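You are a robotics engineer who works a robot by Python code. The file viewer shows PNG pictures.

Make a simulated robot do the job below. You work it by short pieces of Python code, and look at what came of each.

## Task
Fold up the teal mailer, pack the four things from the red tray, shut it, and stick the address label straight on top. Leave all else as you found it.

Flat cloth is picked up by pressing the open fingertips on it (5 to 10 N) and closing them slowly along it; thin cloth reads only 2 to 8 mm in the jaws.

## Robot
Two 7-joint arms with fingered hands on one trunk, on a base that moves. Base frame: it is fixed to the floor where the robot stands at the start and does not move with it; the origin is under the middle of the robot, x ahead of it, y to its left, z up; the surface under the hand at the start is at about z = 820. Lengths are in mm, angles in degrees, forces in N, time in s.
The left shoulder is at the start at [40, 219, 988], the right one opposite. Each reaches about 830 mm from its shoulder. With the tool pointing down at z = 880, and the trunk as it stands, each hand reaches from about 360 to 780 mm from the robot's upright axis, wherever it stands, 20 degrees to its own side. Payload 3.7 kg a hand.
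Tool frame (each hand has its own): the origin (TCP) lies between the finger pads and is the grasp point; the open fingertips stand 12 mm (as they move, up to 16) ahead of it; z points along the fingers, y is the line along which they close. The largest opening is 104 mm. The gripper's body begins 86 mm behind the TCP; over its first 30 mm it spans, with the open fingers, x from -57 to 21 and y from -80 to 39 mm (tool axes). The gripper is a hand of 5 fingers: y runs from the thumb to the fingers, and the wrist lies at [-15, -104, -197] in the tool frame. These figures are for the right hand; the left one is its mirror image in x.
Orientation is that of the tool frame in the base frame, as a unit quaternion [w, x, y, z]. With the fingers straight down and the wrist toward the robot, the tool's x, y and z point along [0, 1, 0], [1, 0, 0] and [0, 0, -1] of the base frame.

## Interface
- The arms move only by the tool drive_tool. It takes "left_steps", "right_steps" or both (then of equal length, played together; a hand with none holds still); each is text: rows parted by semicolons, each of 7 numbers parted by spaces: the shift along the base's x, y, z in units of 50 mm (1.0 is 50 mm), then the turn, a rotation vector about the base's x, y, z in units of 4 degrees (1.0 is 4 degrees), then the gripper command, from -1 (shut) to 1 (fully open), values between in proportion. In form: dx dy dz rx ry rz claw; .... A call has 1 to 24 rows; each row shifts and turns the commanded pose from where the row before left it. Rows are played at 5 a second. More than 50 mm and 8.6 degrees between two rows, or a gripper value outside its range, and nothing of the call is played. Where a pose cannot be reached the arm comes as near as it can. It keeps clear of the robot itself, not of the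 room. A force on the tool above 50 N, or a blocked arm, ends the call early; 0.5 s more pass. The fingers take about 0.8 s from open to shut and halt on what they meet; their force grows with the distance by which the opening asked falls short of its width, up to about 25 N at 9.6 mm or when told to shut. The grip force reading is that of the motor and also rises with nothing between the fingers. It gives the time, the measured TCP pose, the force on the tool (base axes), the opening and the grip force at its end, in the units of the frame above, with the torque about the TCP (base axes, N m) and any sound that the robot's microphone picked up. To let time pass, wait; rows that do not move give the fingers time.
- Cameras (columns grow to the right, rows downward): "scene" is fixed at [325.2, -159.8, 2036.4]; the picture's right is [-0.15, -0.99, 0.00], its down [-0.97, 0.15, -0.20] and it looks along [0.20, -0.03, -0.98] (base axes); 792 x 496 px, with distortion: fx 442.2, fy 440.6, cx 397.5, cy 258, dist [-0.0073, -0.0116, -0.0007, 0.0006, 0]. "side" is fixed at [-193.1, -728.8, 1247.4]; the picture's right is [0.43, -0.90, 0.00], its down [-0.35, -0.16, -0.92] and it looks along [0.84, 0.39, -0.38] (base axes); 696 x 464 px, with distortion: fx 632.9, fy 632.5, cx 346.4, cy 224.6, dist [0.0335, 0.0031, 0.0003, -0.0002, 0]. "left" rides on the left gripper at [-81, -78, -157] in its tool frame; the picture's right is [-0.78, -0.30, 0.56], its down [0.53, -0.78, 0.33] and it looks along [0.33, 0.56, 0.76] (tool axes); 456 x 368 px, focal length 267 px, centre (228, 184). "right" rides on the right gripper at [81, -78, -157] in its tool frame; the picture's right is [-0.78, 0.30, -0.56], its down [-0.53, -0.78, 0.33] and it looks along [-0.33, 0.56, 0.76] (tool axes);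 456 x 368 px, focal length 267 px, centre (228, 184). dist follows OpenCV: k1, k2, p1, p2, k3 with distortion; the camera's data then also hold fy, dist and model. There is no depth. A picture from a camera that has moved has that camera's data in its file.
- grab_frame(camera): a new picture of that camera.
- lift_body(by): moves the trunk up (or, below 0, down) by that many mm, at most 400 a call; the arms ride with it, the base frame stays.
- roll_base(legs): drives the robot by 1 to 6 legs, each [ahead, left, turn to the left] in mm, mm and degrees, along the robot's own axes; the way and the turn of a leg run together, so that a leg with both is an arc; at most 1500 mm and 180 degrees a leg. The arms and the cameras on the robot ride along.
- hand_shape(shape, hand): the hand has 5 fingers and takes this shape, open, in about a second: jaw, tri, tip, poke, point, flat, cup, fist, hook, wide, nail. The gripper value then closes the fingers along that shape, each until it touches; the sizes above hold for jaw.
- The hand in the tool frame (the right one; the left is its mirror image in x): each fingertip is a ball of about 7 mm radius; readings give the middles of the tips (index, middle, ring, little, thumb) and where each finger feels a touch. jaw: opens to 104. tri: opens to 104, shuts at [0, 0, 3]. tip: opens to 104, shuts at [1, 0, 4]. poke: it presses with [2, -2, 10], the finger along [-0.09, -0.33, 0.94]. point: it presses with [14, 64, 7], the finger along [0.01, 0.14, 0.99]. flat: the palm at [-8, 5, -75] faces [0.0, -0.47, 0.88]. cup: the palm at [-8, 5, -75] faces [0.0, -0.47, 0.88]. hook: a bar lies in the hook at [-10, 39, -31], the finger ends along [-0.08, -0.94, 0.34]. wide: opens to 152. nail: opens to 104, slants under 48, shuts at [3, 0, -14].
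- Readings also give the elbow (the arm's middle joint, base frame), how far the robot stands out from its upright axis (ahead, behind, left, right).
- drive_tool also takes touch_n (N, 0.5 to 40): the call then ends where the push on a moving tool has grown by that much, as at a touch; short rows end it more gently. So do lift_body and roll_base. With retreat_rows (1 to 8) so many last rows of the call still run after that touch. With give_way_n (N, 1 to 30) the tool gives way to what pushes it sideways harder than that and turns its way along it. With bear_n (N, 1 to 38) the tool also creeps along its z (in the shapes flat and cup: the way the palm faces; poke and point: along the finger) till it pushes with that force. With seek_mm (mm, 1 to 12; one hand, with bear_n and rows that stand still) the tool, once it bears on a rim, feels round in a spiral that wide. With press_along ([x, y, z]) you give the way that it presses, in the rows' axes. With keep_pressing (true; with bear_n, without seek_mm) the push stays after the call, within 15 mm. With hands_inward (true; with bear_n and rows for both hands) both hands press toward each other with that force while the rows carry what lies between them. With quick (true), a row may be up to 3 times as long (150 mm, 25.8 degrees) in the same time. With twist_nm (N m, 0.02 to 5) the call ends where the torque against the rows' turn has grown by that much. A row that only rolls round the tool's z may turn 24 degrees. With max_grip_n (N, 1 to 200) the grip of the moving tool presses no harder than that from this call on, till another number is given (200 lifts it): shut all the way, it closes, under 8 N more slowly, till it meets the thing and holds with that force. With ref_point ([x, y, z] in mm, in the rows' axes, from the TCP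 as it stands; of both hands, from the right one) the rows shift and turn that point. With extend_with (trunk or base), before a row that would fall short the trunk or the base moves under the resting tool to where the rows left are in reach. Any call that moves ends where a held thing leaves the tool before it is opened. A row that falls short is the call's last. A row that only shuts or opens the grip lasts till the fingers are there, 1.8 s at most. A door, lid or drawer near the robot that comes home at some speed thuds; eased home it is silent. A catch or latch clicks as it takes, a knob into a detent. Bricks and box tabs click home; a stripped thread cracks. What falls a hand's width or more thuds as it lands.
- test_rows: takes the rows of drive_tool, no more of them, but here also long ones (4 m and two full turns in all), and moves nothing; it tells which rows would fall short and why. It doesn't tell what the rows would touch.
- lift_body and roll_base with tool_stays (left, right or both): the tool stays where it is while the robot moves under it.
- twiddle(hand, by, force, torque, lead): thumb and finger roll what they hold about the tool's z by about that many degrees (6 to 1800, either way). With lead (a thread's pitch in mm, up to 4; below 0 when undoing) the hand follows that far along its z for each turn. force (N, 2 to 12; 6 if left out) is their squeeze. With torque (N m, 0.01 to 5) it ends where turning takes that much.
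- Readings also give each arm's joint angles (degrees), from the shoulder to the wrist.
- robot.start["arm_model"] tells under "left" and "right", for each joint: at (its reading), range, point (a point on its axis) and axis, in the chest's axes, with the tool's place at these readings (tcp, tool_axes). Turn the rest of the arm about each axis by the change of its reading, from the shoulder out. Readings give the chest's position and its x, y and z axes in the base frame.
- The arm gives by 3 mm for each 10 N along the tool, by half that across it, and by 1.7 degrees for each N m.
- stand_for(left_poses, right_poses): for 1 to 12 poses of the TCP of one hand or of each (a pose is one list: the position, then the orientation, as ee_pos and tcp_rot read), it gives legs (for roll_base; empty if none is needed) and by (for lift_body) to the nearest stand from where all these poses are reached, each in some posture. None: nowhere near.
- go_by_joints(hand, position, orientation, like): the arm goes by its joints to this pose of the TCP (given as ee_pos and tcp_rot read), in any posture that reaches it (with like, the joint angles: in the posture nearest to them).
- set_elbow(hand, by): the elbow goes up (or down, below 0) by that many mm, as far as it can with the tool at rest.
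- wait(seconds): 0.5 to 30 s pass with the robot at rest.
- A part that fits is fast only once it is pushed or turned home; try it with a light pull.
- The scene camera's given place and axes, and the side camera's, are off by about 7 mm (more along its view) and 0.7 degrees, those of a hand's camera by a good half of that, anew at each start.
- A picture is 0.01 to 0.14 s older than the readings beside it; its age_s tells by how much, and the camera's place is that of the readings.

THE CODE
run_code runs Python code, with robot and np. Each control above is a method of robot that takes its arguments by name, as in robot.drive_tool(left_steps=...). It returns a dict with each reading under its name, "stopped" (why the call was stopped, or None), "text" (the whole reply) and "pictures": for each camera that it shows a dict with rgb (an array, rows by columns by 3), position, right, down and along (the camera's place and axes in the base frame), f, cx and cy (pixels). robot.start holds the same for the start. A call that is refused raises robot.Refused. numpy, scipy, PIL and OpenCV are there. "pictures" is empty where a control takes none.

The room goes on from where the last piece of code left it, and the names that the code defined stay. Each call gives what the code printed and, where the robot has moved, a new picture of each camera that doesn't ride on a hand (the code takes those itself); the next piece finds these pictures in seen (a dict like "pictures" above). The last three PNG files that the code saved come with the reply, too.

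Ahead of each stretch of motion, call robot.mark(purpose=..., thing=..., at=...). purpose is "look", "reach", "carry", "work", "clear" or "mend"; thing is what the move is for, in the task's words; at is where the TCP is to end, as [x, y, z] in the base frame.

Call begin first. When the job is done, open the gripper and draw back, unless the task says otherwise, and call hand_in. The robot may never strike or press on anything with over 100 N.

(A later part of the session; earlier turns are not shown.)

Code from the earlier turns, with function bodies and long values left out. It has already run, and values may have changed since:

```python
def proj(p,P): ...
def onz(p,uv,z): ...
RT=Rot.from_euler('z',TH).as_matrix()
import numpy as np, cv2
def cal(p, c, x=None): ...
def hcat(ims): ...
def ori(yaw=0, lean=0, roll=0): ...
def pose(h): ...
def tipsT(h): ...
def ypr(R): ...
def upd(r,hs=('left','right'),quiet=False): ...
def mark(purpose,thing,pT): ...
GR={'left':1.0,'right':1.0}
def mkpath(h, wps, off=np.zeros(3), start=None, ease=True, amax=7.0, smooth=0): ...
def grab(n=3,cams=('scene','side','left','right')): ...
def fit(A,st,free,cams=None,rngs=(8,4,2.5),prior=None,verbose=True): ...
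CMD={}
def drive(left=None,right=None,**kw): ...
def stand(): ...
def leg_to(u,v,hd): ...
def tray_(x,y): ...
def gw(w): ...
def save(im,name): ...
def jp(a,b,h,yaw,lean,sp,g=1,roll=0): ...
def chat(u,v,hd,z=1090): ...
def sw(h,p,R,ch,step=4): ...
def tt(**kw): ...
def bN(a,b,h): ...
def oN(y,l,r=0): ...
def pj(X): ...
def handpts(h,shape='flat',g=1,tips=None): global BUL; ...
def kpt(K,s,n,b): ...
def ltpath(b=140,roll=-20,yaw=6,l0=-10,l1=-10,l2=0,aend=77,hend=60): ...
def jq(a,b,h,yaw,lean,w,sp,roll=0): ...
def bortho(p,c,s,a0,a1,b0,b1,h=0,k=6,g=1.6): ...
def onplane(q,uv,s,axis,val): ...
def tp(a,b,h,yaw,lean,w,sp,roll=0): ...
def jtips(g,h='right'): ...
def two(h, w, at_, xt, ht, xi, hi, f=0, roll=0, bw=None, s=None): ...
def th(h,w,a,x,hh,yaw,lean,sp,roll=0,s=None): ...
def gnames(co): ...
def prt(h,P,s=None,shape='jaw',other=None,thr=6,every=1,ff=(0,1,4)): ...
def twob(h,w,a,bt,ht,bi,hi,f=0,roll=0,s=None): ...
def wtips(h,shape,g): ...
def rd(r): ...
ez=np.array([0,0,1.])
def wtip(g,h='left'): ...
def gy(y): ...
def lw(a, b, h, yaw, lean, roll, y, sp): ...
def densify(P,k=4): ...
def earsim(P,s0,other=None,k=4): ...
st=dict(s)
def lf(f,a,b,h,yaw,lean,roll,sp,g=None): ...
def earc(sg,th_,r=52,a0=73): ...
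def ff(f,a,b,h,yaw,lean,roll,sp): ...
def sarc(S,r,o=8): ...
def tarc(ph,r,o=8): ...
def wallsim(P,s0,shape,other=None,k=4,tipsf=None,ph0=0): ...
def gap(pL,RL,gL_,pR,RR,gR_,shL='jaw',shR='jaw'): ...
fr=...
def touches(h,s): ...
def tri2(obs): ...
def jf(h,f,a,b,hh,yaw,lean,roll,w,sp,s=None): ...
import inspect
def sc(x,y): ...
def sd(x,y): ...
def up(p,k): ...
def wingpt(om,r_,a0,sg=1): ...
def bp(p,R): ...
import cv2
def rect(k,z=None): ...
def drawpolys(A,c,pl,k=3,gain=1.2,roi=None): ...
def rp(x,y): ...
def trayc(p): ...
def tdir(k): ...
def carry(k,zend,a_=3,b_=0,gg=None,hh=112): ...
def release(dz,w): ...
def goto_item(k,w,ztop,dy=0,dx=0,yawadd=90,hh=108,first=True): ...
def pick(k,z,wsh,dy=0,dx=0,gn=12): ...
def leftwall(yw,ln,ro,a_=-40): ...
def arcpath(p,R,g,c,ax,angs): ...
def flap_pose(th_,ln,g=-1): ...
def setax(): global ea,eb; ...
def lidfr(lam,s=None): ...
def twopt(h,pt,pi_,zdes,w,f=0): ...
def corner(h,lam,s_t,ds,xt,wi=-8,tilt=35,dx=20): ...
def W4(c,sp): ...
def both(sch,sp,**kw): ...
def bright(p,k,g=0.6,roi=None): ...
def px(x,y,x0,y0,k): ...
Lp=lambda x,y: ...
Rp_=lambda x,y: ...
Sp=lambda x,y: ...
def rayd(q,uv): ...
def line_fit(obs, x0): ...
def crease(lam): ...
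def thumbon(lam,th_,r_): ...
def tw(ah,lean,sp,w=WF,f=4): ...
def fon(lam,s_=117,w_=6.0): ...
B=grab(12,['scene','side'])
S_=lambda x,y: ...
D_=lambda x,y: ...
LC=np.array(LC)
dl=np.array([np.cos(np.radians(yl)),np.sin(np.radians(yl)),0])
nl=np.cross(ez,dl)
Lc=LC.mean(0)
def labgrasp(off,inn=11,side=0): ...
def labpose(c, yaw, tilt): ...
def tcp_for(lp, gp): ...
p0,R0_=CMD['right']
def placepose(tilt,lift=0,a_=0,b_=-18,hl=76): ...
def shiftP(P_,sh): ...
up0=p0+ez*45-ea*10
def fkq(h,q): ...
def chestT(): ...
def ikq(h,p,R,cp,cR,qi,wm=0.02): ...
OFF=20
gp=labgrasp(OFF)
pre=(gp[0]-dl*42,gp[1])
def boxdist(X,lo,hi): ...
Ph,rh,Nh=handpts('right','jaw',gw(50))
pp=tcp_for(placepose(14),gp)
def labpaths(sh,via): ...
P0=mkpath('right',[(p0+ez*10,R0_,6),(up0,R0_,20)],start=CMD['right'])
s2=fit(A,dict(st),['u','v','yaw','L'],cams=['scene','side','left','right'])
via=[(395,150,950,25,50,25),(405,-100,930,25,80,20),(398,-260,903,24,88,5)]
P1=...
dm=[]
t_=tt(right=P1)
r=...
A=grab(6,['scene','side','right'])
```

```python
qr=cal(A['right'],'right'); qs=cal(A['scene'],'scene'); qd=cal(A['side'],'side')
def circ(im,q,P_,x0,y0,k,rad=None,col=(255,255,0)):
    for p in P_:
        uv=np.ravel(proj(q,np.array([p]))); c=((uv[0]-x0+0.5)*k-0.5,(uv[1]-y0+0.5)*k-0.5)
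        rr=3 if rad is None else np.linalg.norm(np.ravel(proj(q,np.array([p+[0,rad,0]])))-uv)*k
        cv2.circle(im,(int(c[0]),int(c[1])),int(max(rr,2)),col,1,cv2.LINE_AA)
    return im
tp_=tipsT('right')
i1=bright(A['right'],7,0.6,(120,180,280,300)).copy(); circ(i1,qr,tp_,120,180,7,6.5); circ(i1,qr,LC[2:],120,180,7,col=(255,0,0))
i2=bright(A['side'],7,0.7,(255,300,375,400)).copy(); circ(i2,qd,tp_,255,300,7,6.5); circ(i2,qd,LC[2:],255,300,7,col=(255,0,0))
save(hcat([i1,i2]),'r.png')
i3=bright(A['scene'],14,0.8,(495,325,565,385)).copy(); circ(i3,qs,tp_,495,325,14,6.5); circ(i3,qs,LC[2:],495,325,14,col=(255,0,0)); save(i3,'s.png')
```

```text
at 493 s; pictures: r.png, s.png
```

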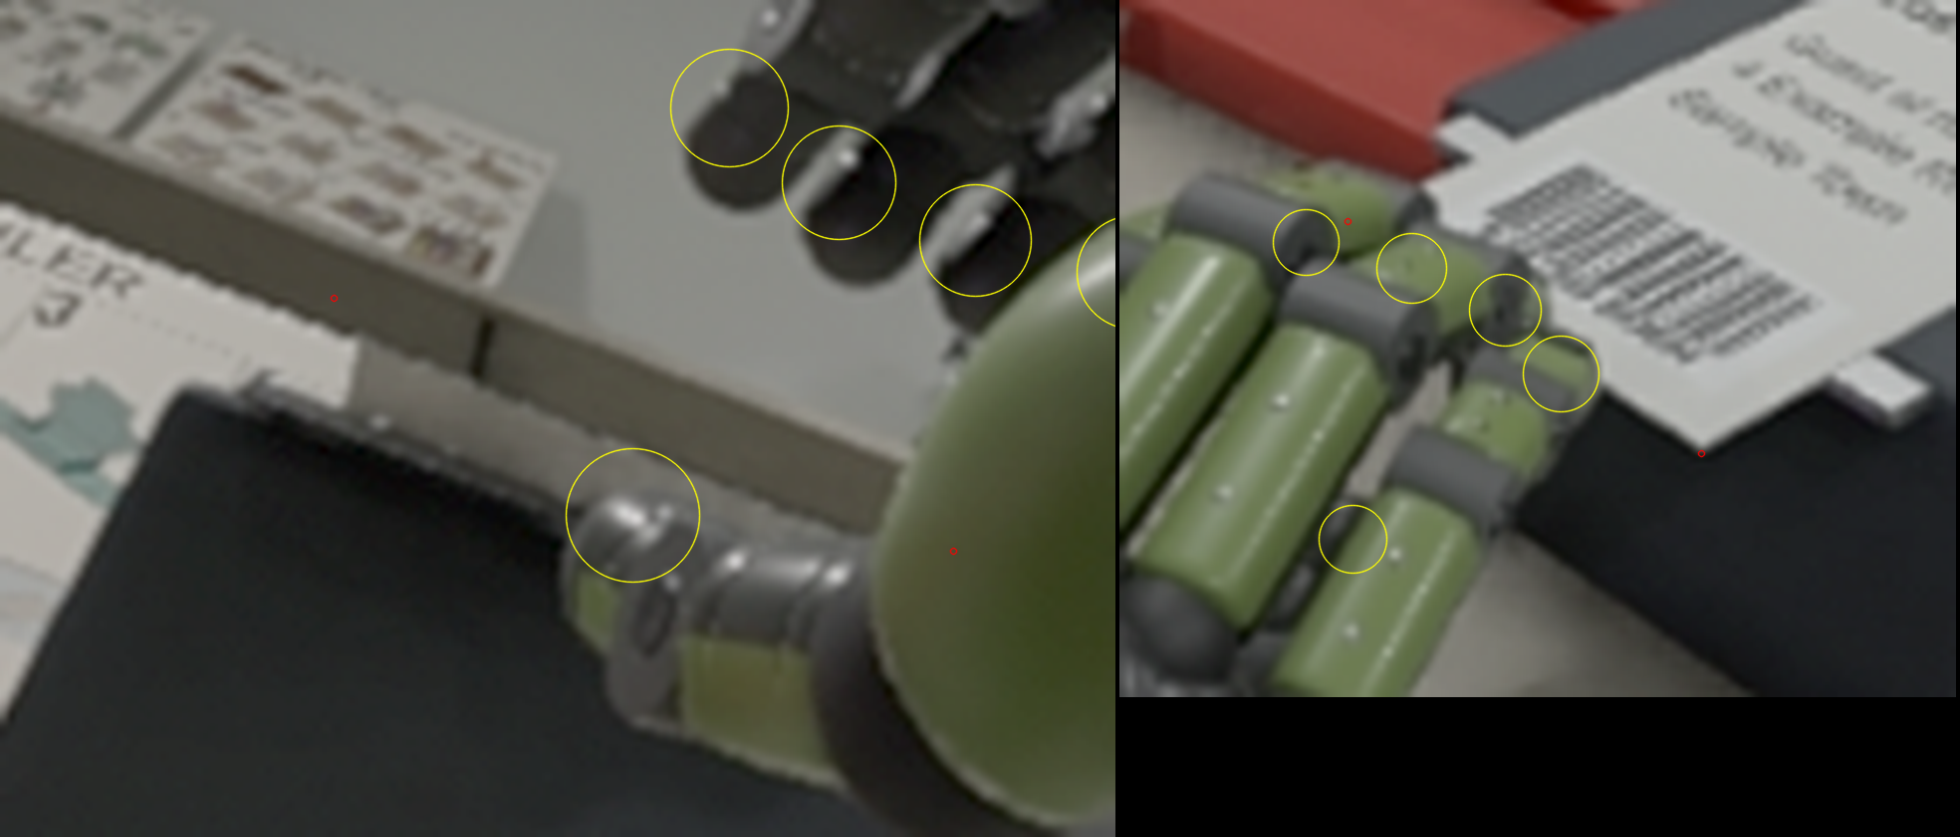

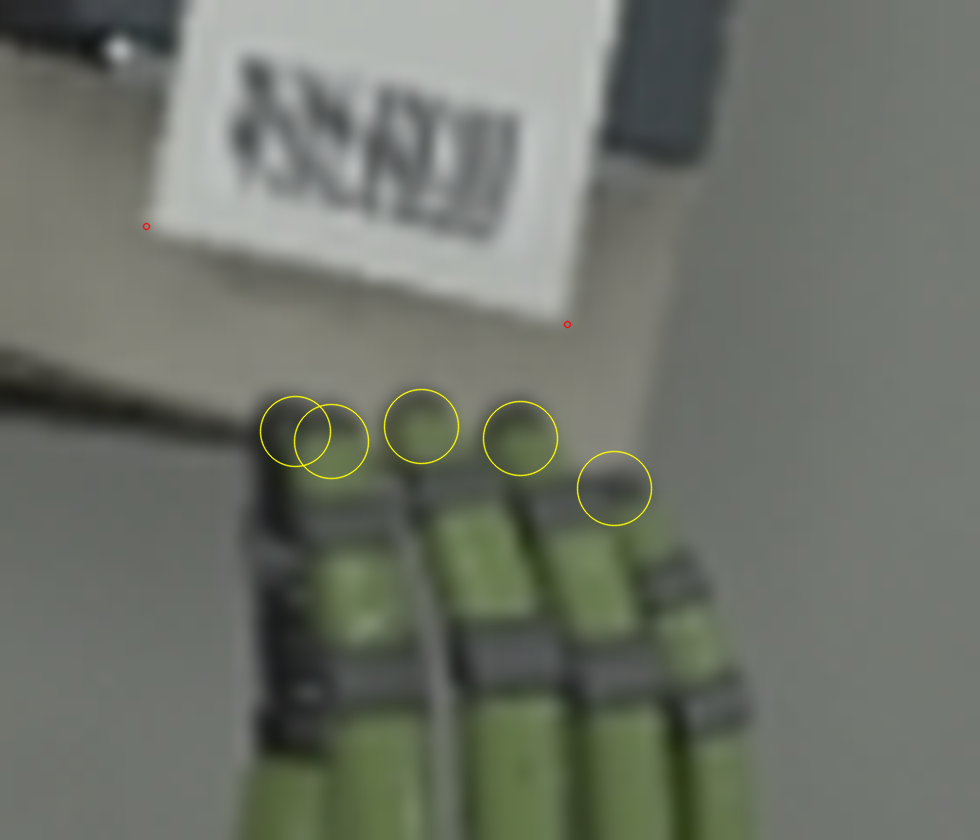

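```python
r=robot.hand_shape(shape='tri',hand='right'); upd(r,hs=('right',)); GR['right']=1.0; rd(r)
```

```text
t=494.1  {}
  r p [ 406.5 -317.7  896.8] ypr [ 158.9   89.9 -135.7] F [ 0.7 -0.7  0. ] w 102.1 g 0.0 elb [   6. -223.  804.] q [-4, 26, 47, 74, -29, 67, 73]
left F(T) [ 0.4  0.1 -0.1] tq [0.05, -0.03, 0.01] tips [[-5.9, 33.6, 3.8], [10.9, 33.5, 4.0], [27.2, 34.8, 1.3], [42.4, 37.5, -12.1], [0.7, -35.3, 2.2]] touch None
right F(T) [ 0.7 -0.7  0. ] tq [-0.02, -0.05, 0.03] tips [[10.1, 58.3, 2.8], [-8.9, 58.6, 4.5], [-24.4, -7.2, -52.8], [-36.0, -8.6, -58.5], [0.3, -58.8, 2.1]] touch None
[] None
at 494 s; pictures: scene, side
```

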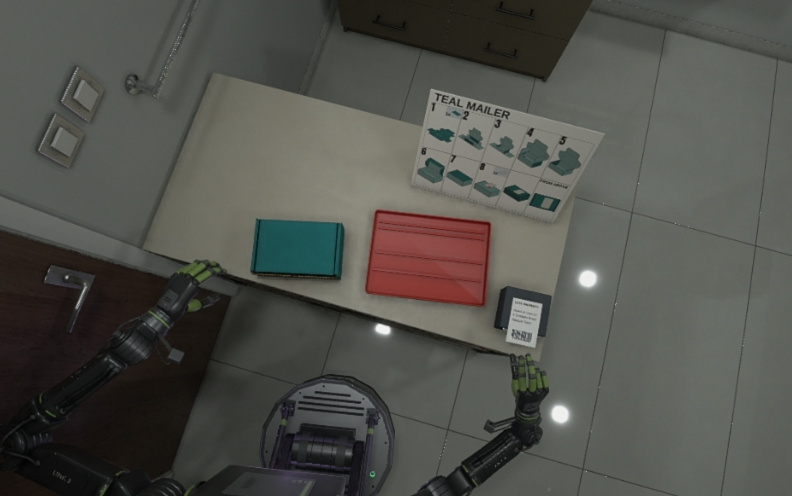

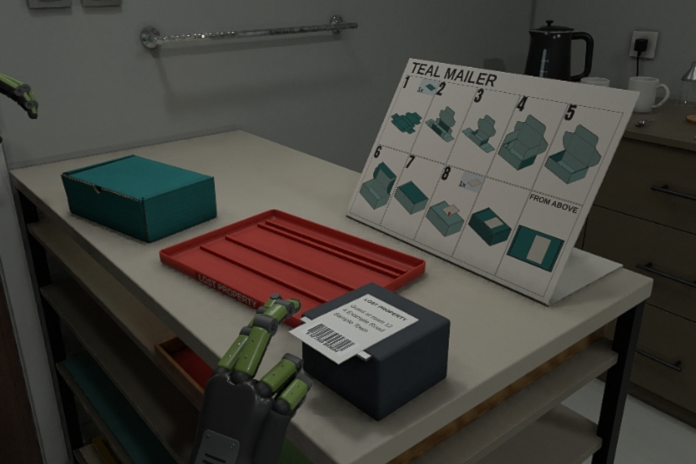

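```python
pc,Rc=CMD['right']; pm,Rm=pose('right'); err=pm-pc; print(err)
gp=labgrasp(OFF,inn=12); tgt=gp[0]-err*0.8
P1=mkpath('right',[(tgt-dl*22,gp[1],14,gw(56)),(tgt,gp[1],8,gw(36))],start=CMD['right'],smooth=0.5)
mark('reach','address label',gp[0])
r=drive(right=P1); rd(r)
if not r['stopped'] and r['right_touch'] is None:
    r=robot.drive_tool(right_steps='0 0 0 0 0 0 -1;0 0 0 0 0 0 -1;0 0 0 0 0 0 -1',max_grip_n=10); GR['right']=-1; upd(r,hs=('right',)); rd(r); print(RT.T@np.array(r['right_mean force']))
A=grab(6,['scene','side','right'])
save(hcat([bright(A['right'],5,0.6,(100,150,300,320)),bright(A['side'],5,0.7,(265,265,455,435))]),'r.png')
```

```text
[1.6 1.  1.8]
t=496.0  {"right joints allow a turn about the tool's z of": [270.0, -360.0]}
  r p [ 447.7 -317.1  892.9] ypr [113.7  89.9 -90.9] F [0.8 0.5 0.6] w 22.7 g 0.0 elb [  42. -226.  812.] q [3, 29, 42, 67, -30, 67, 70]
left F(T) [ 0.6 -0.4 -0.6] tq [0.01, 0.04, -0.01] tips [[-5.9, 33.6, 3.8], [10.9, 33.5, 4.0], [27.2, 34.8, 1.3], [42.4, 37.5, -12.1], [0.7, -35.3, 2.2]] touch None
right F(T) [0.8 0.5 0.6] tq [-0.04, -0.01, 0.0] tips [[8.2, 14.2, 3.2], [-8.6, 15.7, 2.8], [-25.0, -7.2, -55.6], [-37.4, -8.2, -62.5], [0.3, -15.9, 1.7]] touch None
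[] None
Traceback (most recent call last):
  File "code250", line 7, in <module>
    if not r['stopped'] and r['right_touch'] is None:
                            ~^^^^^^^^^^^^^^^
KeyError: 'right_touch'
at 496 s; pictures: scene, side
```

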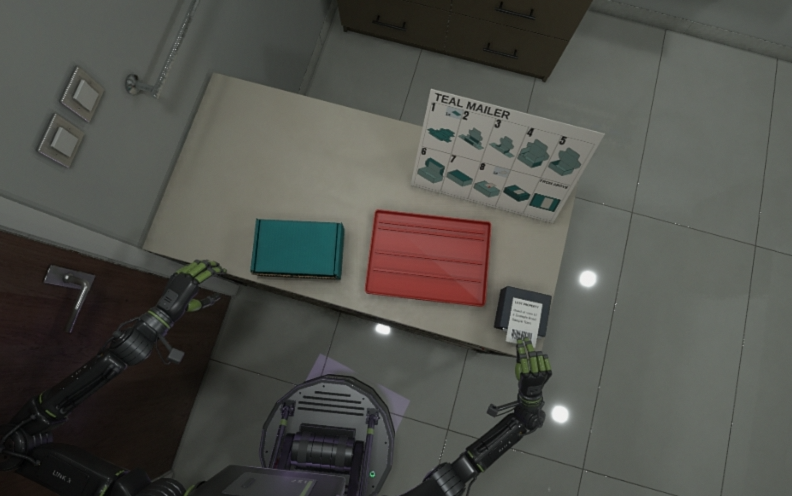

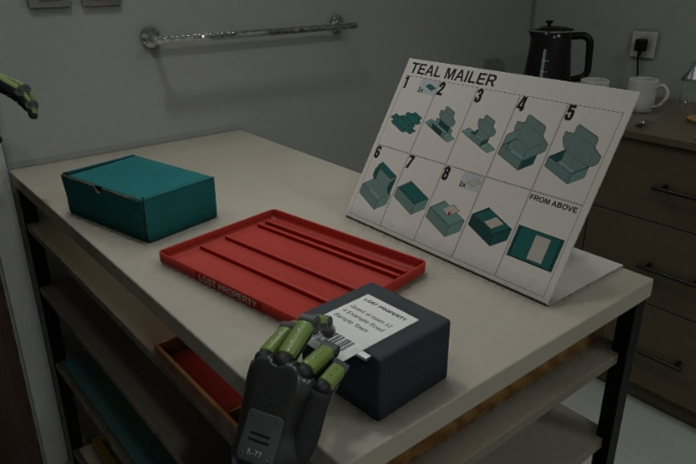

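```python
pc,Rc=CMD['right']
r=drive(right=[(pc,Rc,GR['right']),(pc+ez*2,Rc,gw(28)),(pc+ez*2,Rc,-1)],hold=3,max_grip_n=10); rd(r); print(RT.T@np.array(r['right_mean force']))
A=grab(6,['scene','side','right'])
save(hcat([bright(A['right'],5,0.6,(100,150,300,320)),bright(A['side'],5,0.7,(265,265,455,435))]),'r.png')
```

```text
t=498.1  {'left_mean force': [-0.04, 0.03, 0.03], 'right_mean force': [0.01, 0.15, 0.79], 'right_touch': [[8.5, -1.9, 4.0], [-9.7, -1.9, 3.2], None, None, [0.3, -2.1, 3.5]], "right joints allow a turn about the tool's z of": [270.0, -360.0]}
  r p [ 448.9 -316.9  896.5] ypr [ 158.8   89.9 -135.8] F [0.  0.1 2.5] w 0.0 g 10.2 elb [  42. -226.  812.] q [3, 29, 42, 67, -30, 67, 71]
left F(T) [-0.6 -0.5  0.1] tq [-0.02, -0.01, 0.01] tips [[-5.9, 33.6, 3.8], [10.9, 33.5, 4.0], [27.2, 34.8, 1.3], [42.4, 37.5, -12.1], [0.7, -35.3, 2.2]] touch None
right F(T) [0.  0.1 2.5] tq [0.01, -0.01, 0.01] tips [[9.2, 2.9, 4.2], [-9.2, 3.1, 3.3], [-25.2, -6.4, -61.8], [-36.4, -6.6, -67.7], [0.2, -7.2, 2.4]] touch [[8.5, -1.9, 4.0], [-9.7, -1.9, 3.2], None, None, [0.3, -2.1, 3.5]]
[] None
[-0.1  0.1  0.8]
at 498 s; pictures: scene, side, r.png
```

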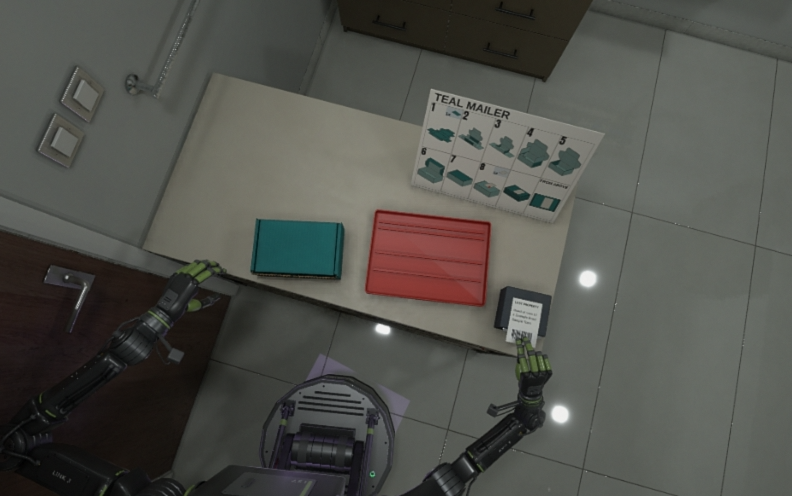

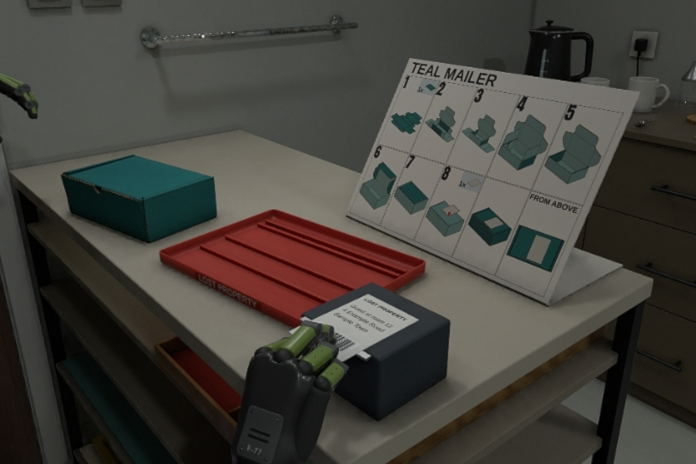

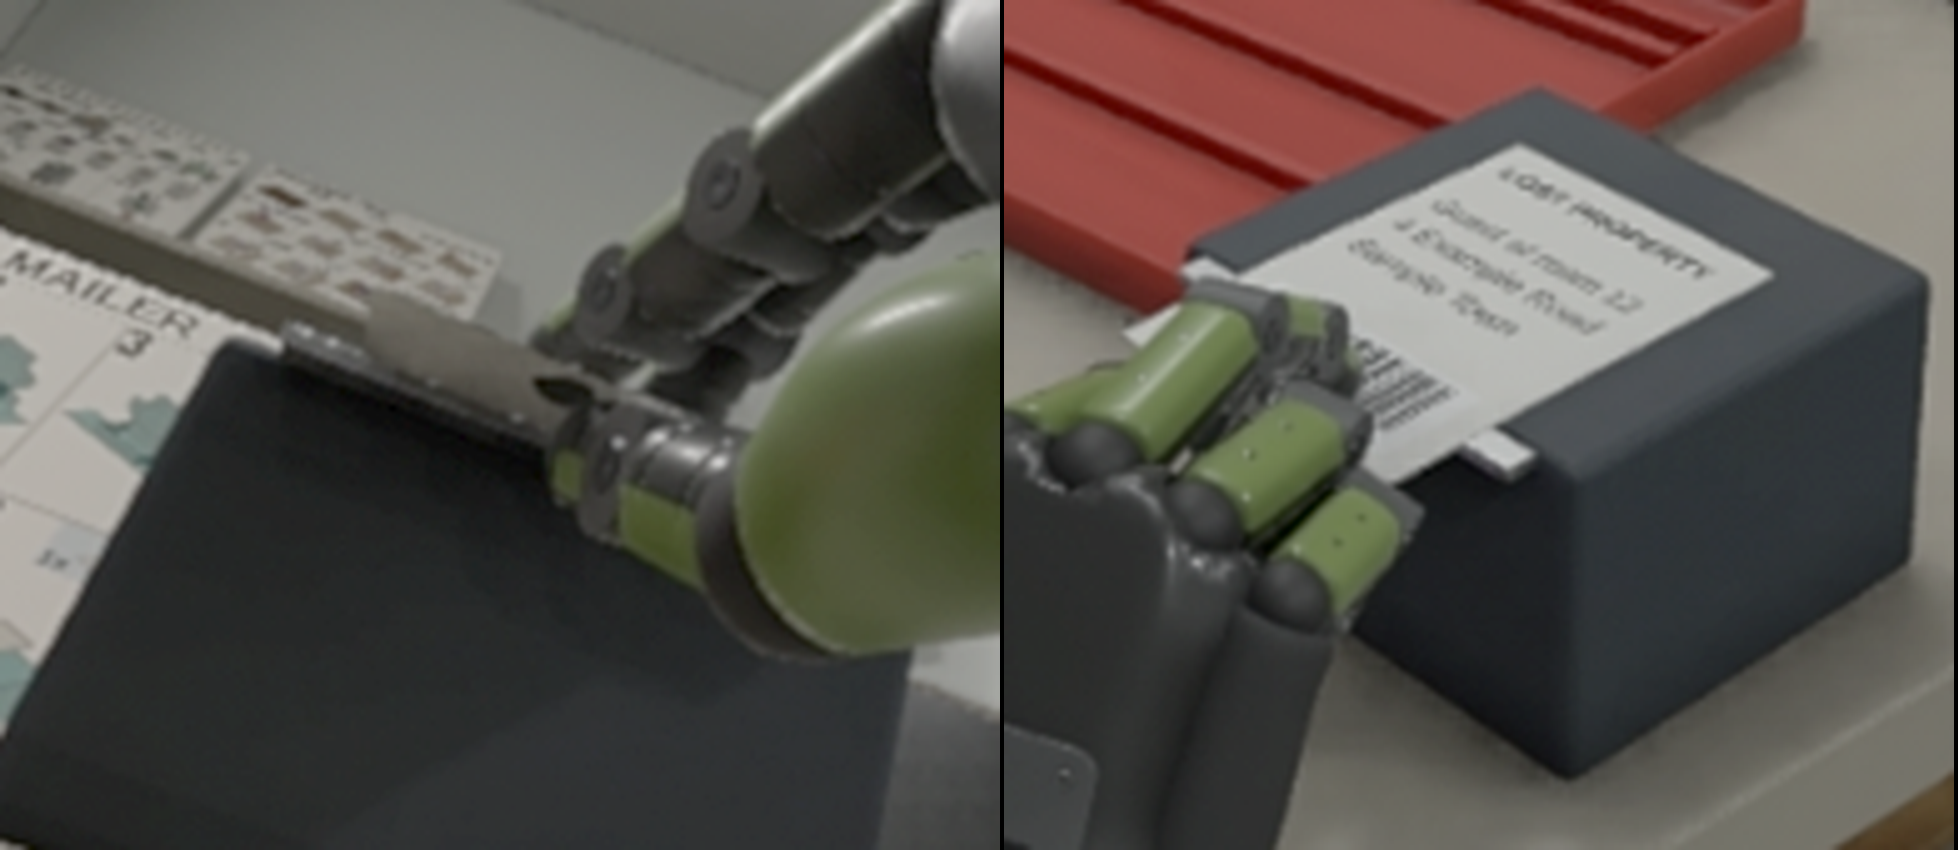

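```python
pc,Rc=CMD['right']; far=Lc+dl*57.6
Pp=arcpath(pc,Rc,-1,far,nl,[0,1,2.5,4.5,7,9])
print([np.round(p-pc,1) for p,R,g in Pp])
mark('work','address label (peel it off the dispenser)',Pp[-1][0])
r=drive(right=Pp,hold=3); rd(r); print(RT.T@np.array(r.get('right_mean force',[0,0,0])))
A=grab(6,['scene','side','right'])
save(hcat([bright(A['right'],5,0.6,(100,150,300,320)),bright(A['side'],5,0.7,(265,265,455,435))]),'r.png')
```

```text
[array([0., 0., 0.]), array([0. , 0. , 1.9]), array([0.1, 0. , 4.7]), array([0.4, 0. , 8.4]), array([ 0.9,  0. , 13.1]), array([ 1.4,  0.1, 16.8])]
t=499.9  {'left_mean force': [-0.3, 0.37, -0.12], 'right_mean force': [0.19, -0.09, -0.23], 'right_touch': [[8.7, -2.1, 3.1], [-9.9, -1.6, 4.0], None, None, [-0.8, -1.9, 3.1]], "right joints allow a turn about the tool's z of": [260.0, -360.0]}
  r p [ 448.  -316.4  912.7] ypr [ 1.2 81.1 21.9] F [ 0.7 -0.2 -0.7] w 0.0 g 10.0 elb [  15. -244.  818.] q [-4, 32, 42, 78, -34, 54, 82]
left F(T) [0.4 0.4 0.3] tq [-0.04, -0.02, 0.03] tips [[-5.9, 33.6, 3.8], [10.9, 33.5, 4.0], [27.2, 34.8, 1.3], [42.4, 37.5, -12.1], [0.7, -35.3, 2.2]] touch None
right F(T) [ 0.7 -0.2 -0.7] tq [-0.01, -0.02, 0.05] tips [[9.2, 2.9, 4.2], [-9.2, 3.1, 3.3], [-24.5, -5.2, -64.3], [-36.6, -6.4, -70.1], [0.2, -7.2, 2.4]] touch [[8.7, -2.1, 3.1], [-9.9, -1.6, 4.0], None, None, [-0.8, -1.9, 3.1]]
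[] None
[ 0.2 -0.  -0.2]
at 500 s; pictures: scene, side, r.png
```

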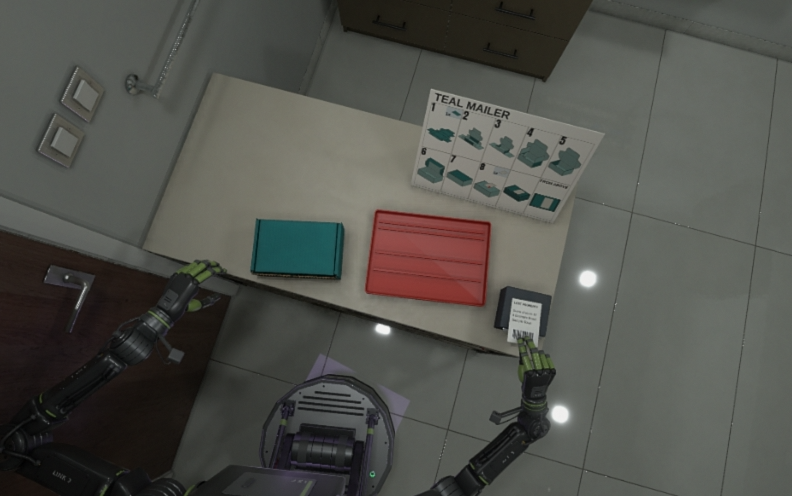

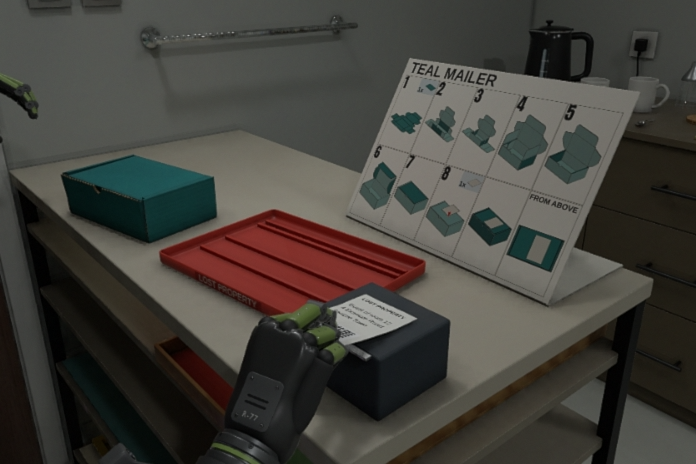

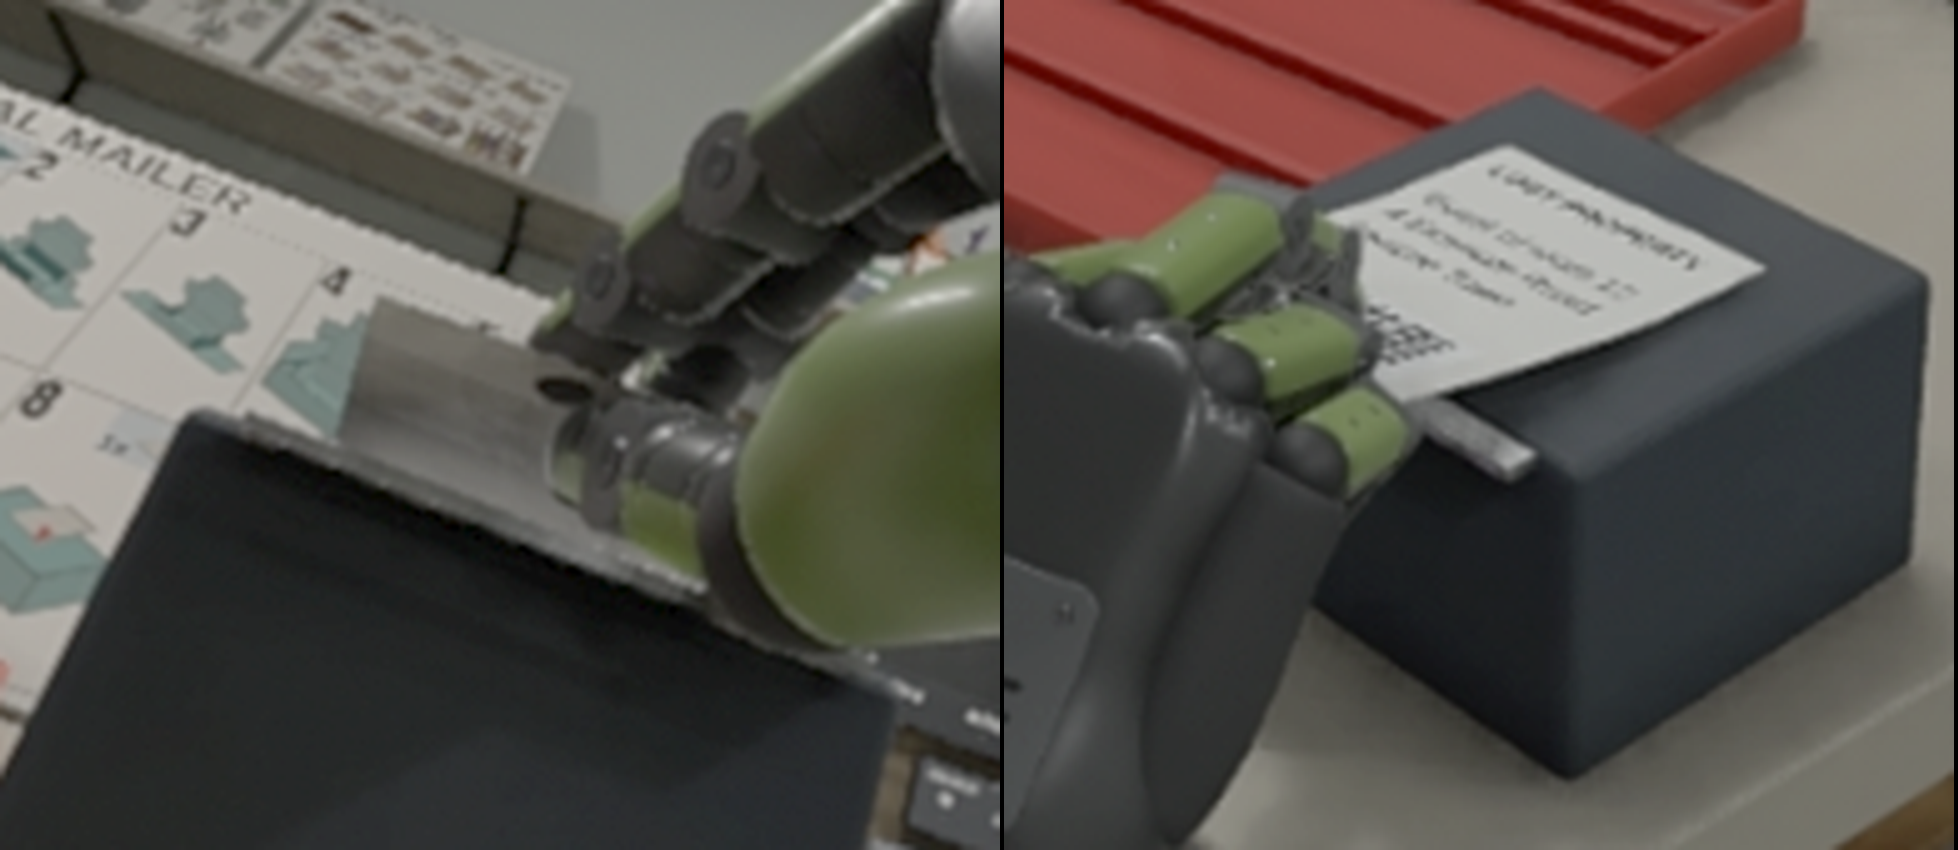

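```python
pc,Rc=CMD['right']
P1=mkpath('right',[(pc+ez*22-dl*3,Rc,8),(pc+ez*62-dl*10+nl*12,Rc,16)],start=CMD['right'],smooth=0.5)
mark('carry','address label',pp[0])
r=drive(right=P1,hold=2); rd(r)
A=grab(8,['scene','side','right'])
save(bright(A['side'],8,0.7,(245,220,455,400)),'l1.png'); save(bright(A['scene'],14,0.9,(488,276,570,370)),'l2.png'); save(bright(A['right'],4,0.6,(80,150,300,340)),'r.png')
```

```text
t=501.8  {'left_mean force': [0.15, 0.07, 0.32], 'right_mean force': [0.41, 0.14, 0.1], 'right_touch': [[7.8, -1.8, 4.0], [-8.7, -1.9, 3.7], None, None, [0.1, -2.9, 3.3]], "right joints allow a turn about the tool's z of": [240.0, -360.0]}
  r p [ 439.5 -304.9  974.9] ypr [ 1.5 80.9 21.5] F [-0.7  0.1  0. ] w 0.0 g 10.2 elb [  -1. -261.  831.] q [-9, 35, 44, 91, -34, 44, 89]
left F(T) [ 0.5  0.9 -0.1] tq [0.0, 0.05, 0.0] tips [[-5.9, 33.6, 3.8], [10.9, 33.5, 4.0], [27.2, 34.8, 1.3], [42.4, 37.5, -12.1], [0.7, -35.3, 2.2]] touch None
right F(T) [-0.7  0.1  0. ] tq [0.03, -0.03, 0.0] tips [[8.1, 2.7, 3.6], [-9.2, 3.1, 3.3], [-24.7, -4.8, -64.4], [-36.6, -6.4, -70.1], [0.2, -7.2, 2.4]] touch [[7.8, -1.8, 4.0], [-8.7, -1.9, 3.7], None, None, [0.1, -2.9, 3.3]]
[] None
at 502 s; pictures: scene, side, l1.png, l2.png, r.png
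```

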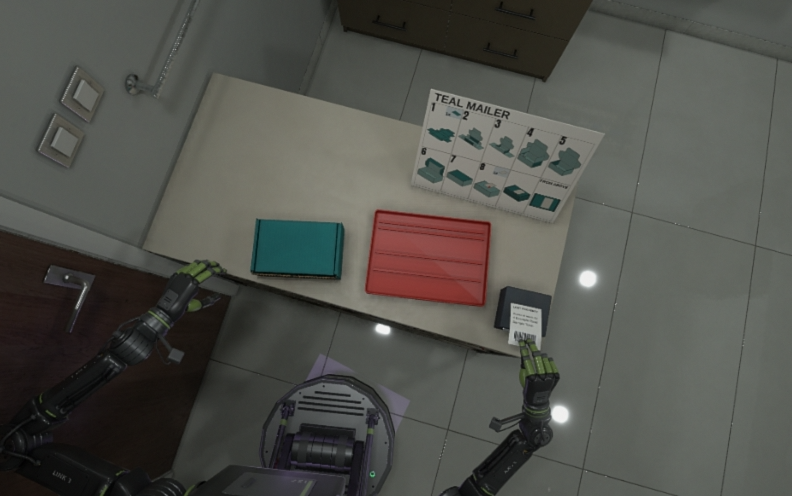

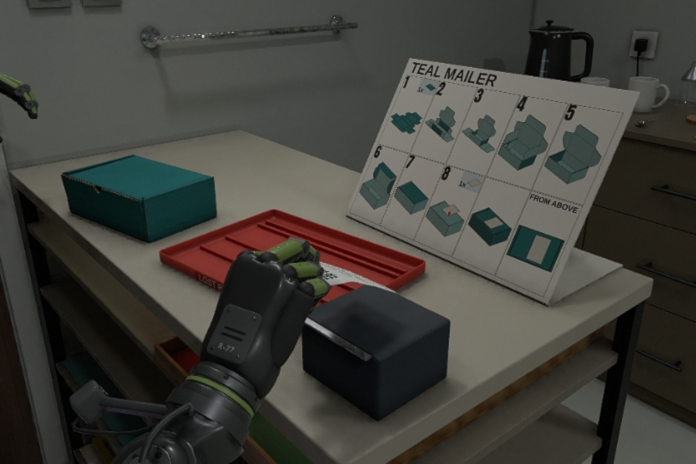

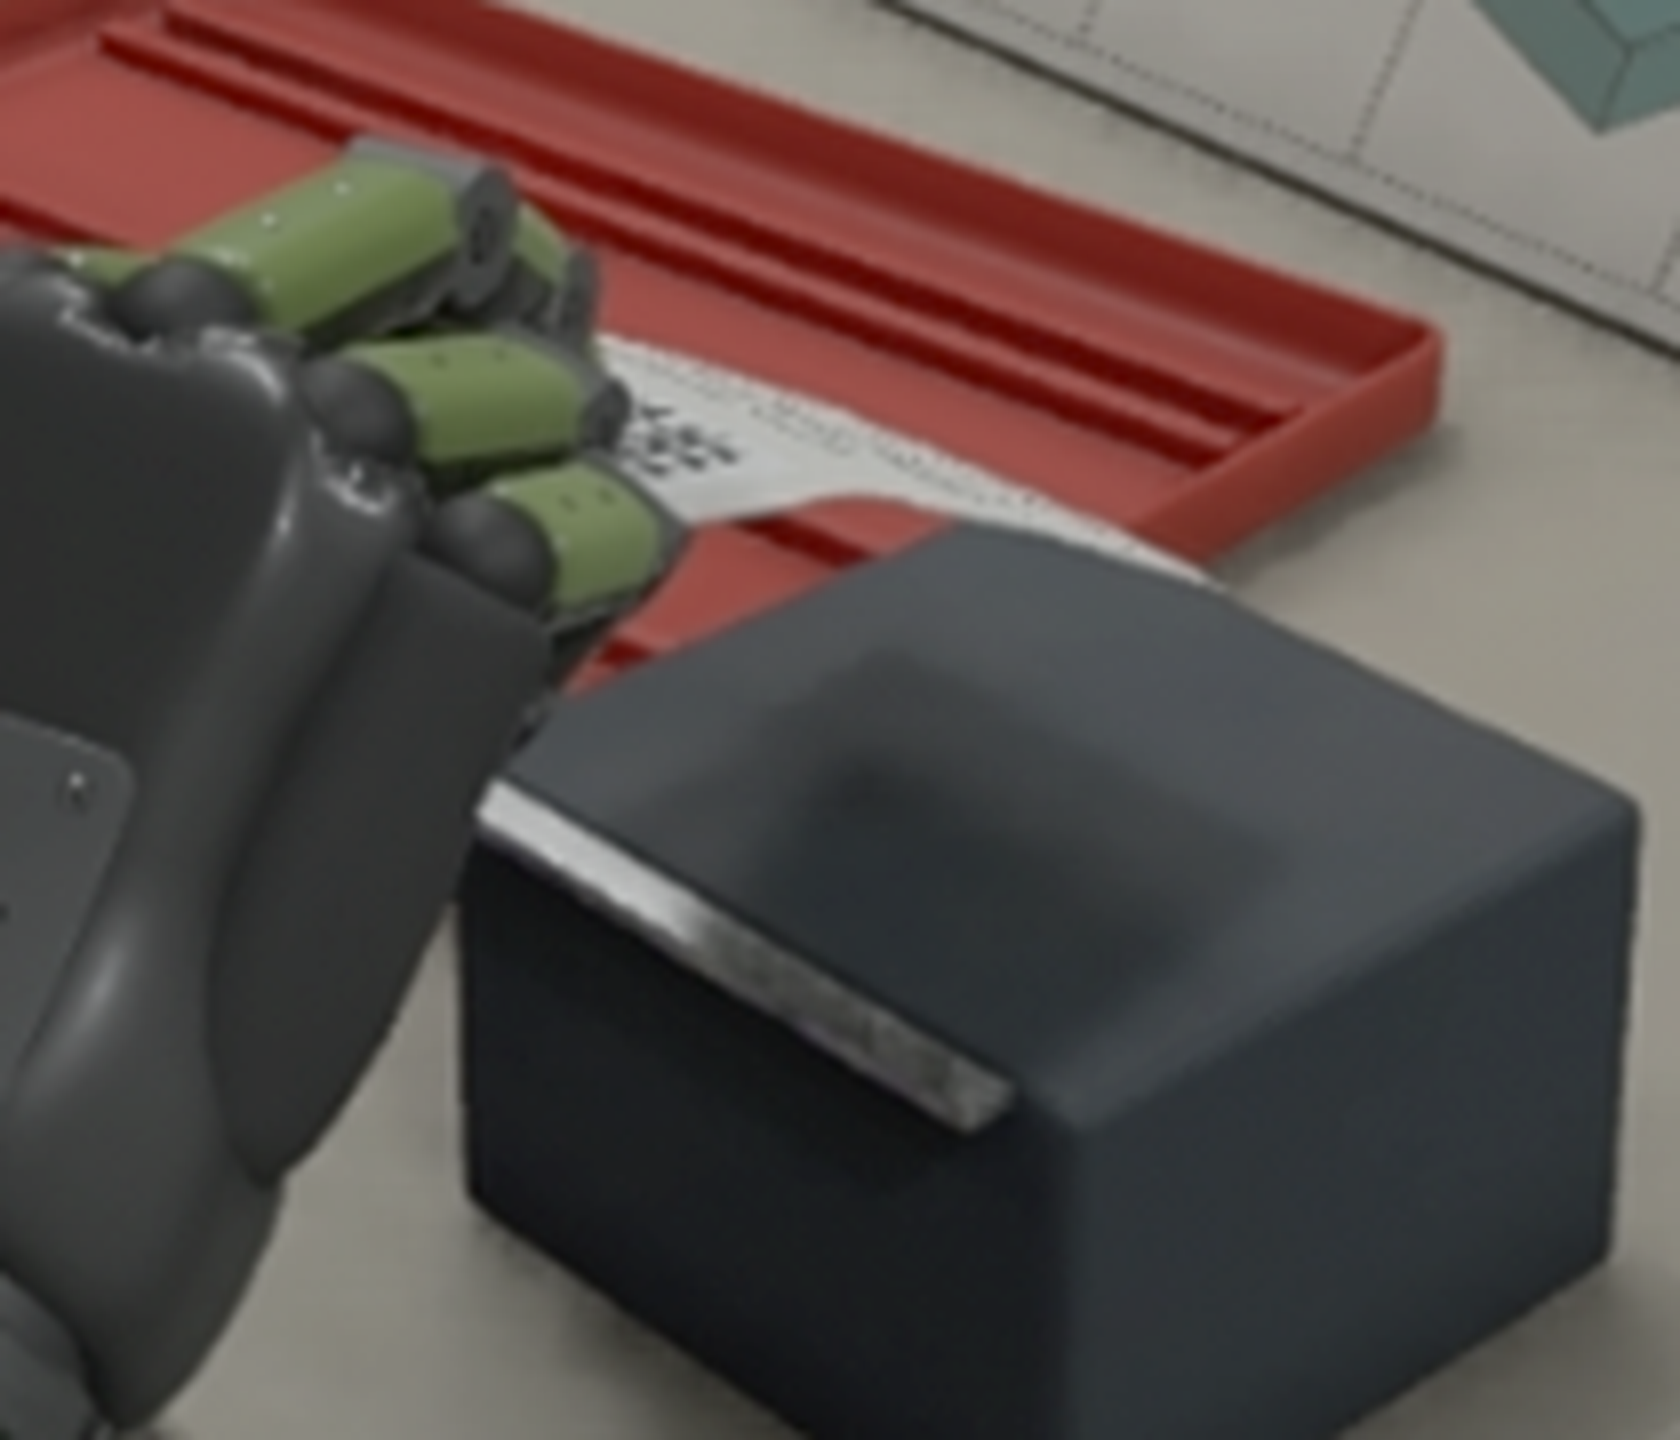

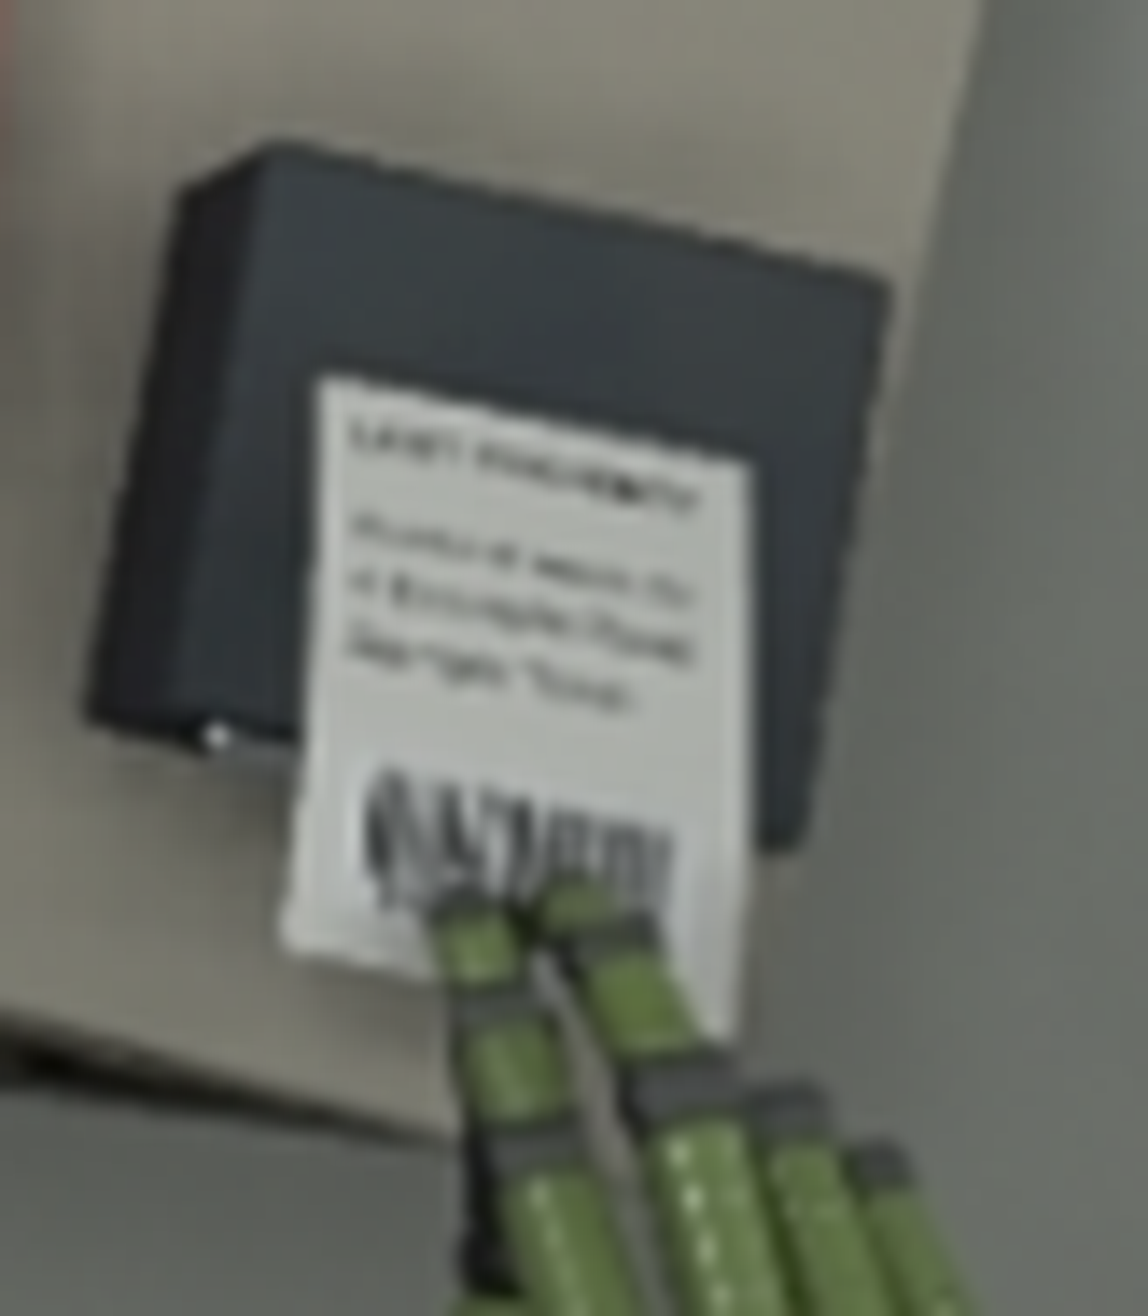

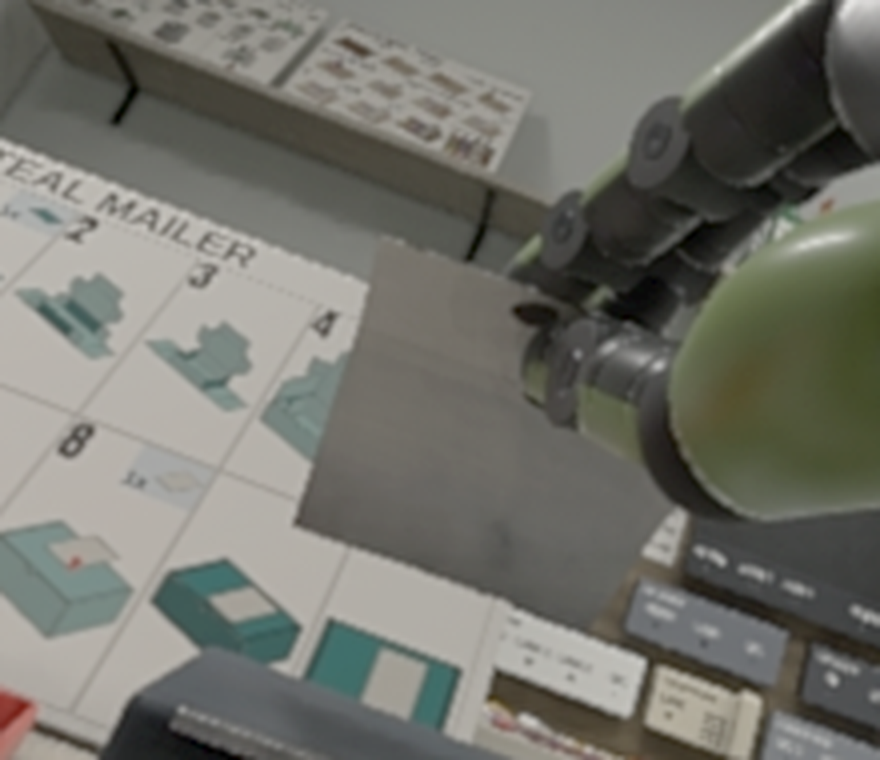

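```python
qr=cal(A['right'],'right'); qs=cal(A['scene'],'scene'); qd=cal(A['side'],'side')
S_=lambda x,y:px(x,y,488,276,14); D_=lambda x,y:px(x,y,245,220,8); R_4=lambda x,y:tuple(np.array(px(x,y,80,150,4))-[2.8,6.2])
pm,Rm=pose('right')
fr=tri2([(qs,S_(752,462)),(qd,D_(1225,590))]); fr2=tri2([(qs,S_(752,462)),(qr,R_4(590,630))]); fl=tri2([(qs,S_(316,372)),(qr,R_4(297,524))]); nlft=tri2([(qs,S_(280,945)),(qr,R_4(383,238))])
for n_,t_ in(('far right',fr),('far right b',fr2),('far left',fl),('near left',nlft)): print(n_,t_,'rel',np.round([(t_[0]-pm)@dl,(t_[0]-pm)@nl,(t_[0]-pm)[2]],1))
```

```text
Traceback (most recent call last):
  File "code254", line 2, in <module>
    qr=cal(A['right'],'right'); qs=cal(A['scene'],'scene'); qd=cal(A['side'],'side')
  File "code6", line 54, in cal
    q=toT(p); R=Rc(q)
                ~~^^^
TypeError: 'numpy.ndarray' object is not callable
at 502 s; pictures: none, as the robot has not moved
```

```python
import dis,types
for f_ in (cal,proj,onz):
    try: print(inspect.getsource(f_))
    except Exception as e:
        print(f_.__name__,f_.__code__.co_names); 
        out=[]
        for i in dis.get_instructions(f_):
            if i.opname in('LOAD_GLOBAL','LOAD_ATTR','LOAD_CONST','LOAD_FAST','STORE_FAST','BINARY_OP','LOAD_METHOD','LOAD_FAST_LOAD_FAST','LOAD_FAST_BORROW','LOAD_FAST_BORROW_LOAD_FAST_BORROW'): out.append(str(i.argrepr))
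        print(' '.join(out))
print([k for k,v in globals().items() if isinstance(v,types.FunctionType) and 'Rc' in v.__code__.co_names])
```

```text
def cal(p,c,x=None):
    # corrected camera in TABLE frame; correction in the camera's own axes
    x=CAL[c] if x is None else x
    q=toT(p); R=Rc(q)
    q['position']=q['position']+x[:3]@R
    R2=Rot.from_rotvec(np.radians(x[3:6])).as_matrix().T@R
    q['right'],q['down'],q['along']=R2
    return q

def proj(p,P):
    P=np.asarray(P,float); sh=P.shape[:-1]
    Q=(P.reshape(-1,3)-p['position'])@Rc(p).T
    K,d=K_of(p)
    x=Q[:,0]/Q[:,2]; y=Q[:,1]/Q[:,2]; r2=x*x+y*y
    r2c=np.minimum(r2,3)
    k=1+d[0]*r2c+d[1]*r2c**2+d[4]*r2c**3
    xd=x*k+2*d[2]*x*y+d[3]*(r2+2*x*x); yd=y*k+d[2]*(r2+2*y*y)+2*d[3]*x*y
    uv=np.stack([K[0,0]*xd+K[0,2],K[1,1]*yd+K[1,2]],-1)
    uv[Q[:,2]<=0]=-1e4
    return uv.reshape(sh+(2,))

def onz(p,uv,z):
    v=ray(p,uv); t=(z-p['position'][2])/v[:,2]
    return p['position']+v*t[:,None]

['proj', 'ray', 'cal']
at 502 s; pictures: none, as the robot has not moved
```

```python
def Rc(p): return np.array([p['right'],p['down'],p['along']],float)
qr=cal(A['right'],'right'); qs=cal(A['scene'],'scene'); qd=cal(A['side'],'side')
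print('check',tri2([(cal(B['scene'],'scene'),px(402,338,488,276,16)),(cal(B['side'],'side'),px(836,255,275,265,9))]))
S_=lambda x,y:px(x,y,488,276,14); D_=lambda x,y:px(x,y,245,220,8); R_4=lambda x,y:tuple(np.array(px(x,y,80,150,4))-[2.8,6.2])
pm,Rm=pose('right')
fr_=tri2([(qs,S_(752,462)),(qd,D_(1225,590))]); fr2=tri2([(qs,S_(752,462)),(qr,R_4(590,630))]); fl_=tri2([(qs,S_(316,372)),(qr,R_4(297,524))]); nlft=tri2([(qs,S_(280,945)),(qr,R_4(383,238))])
for n_,t_ in(('far right',fr_),('far right b',fr2),('far left',fl_),('near left',nlft)): print(n_,t_,'rel',np.round([(t_[0]-pm)@dl,(t_[0]-pm)@nl,(t_[0]-pm)[2]],1))
```

```text
check (array([ 552.2, -270.6,  895.5]), [0.1, 0.1])
far right (array([ 535.2, -337.7,  929.6]), [1.6, 1.6]) rel [ 93.7 -37.9 -45.3]
far right b (array([ 536.3, -337.1,  931.5]), [1.0, 1.0]) rel [ 94.9 -37.4 -43.4]
far left (array([ 531.5, -260.2,  929.5]), [0.3, 0.3]) rel [ 94.3  39.7 -45.4]
near left (array([ 428.2, -266.4,  972.4]), [0.2, 0.2]) rel [-9.2 39.1 -2.5]
at 502 s; pictures: none, as the robot has not moved
```

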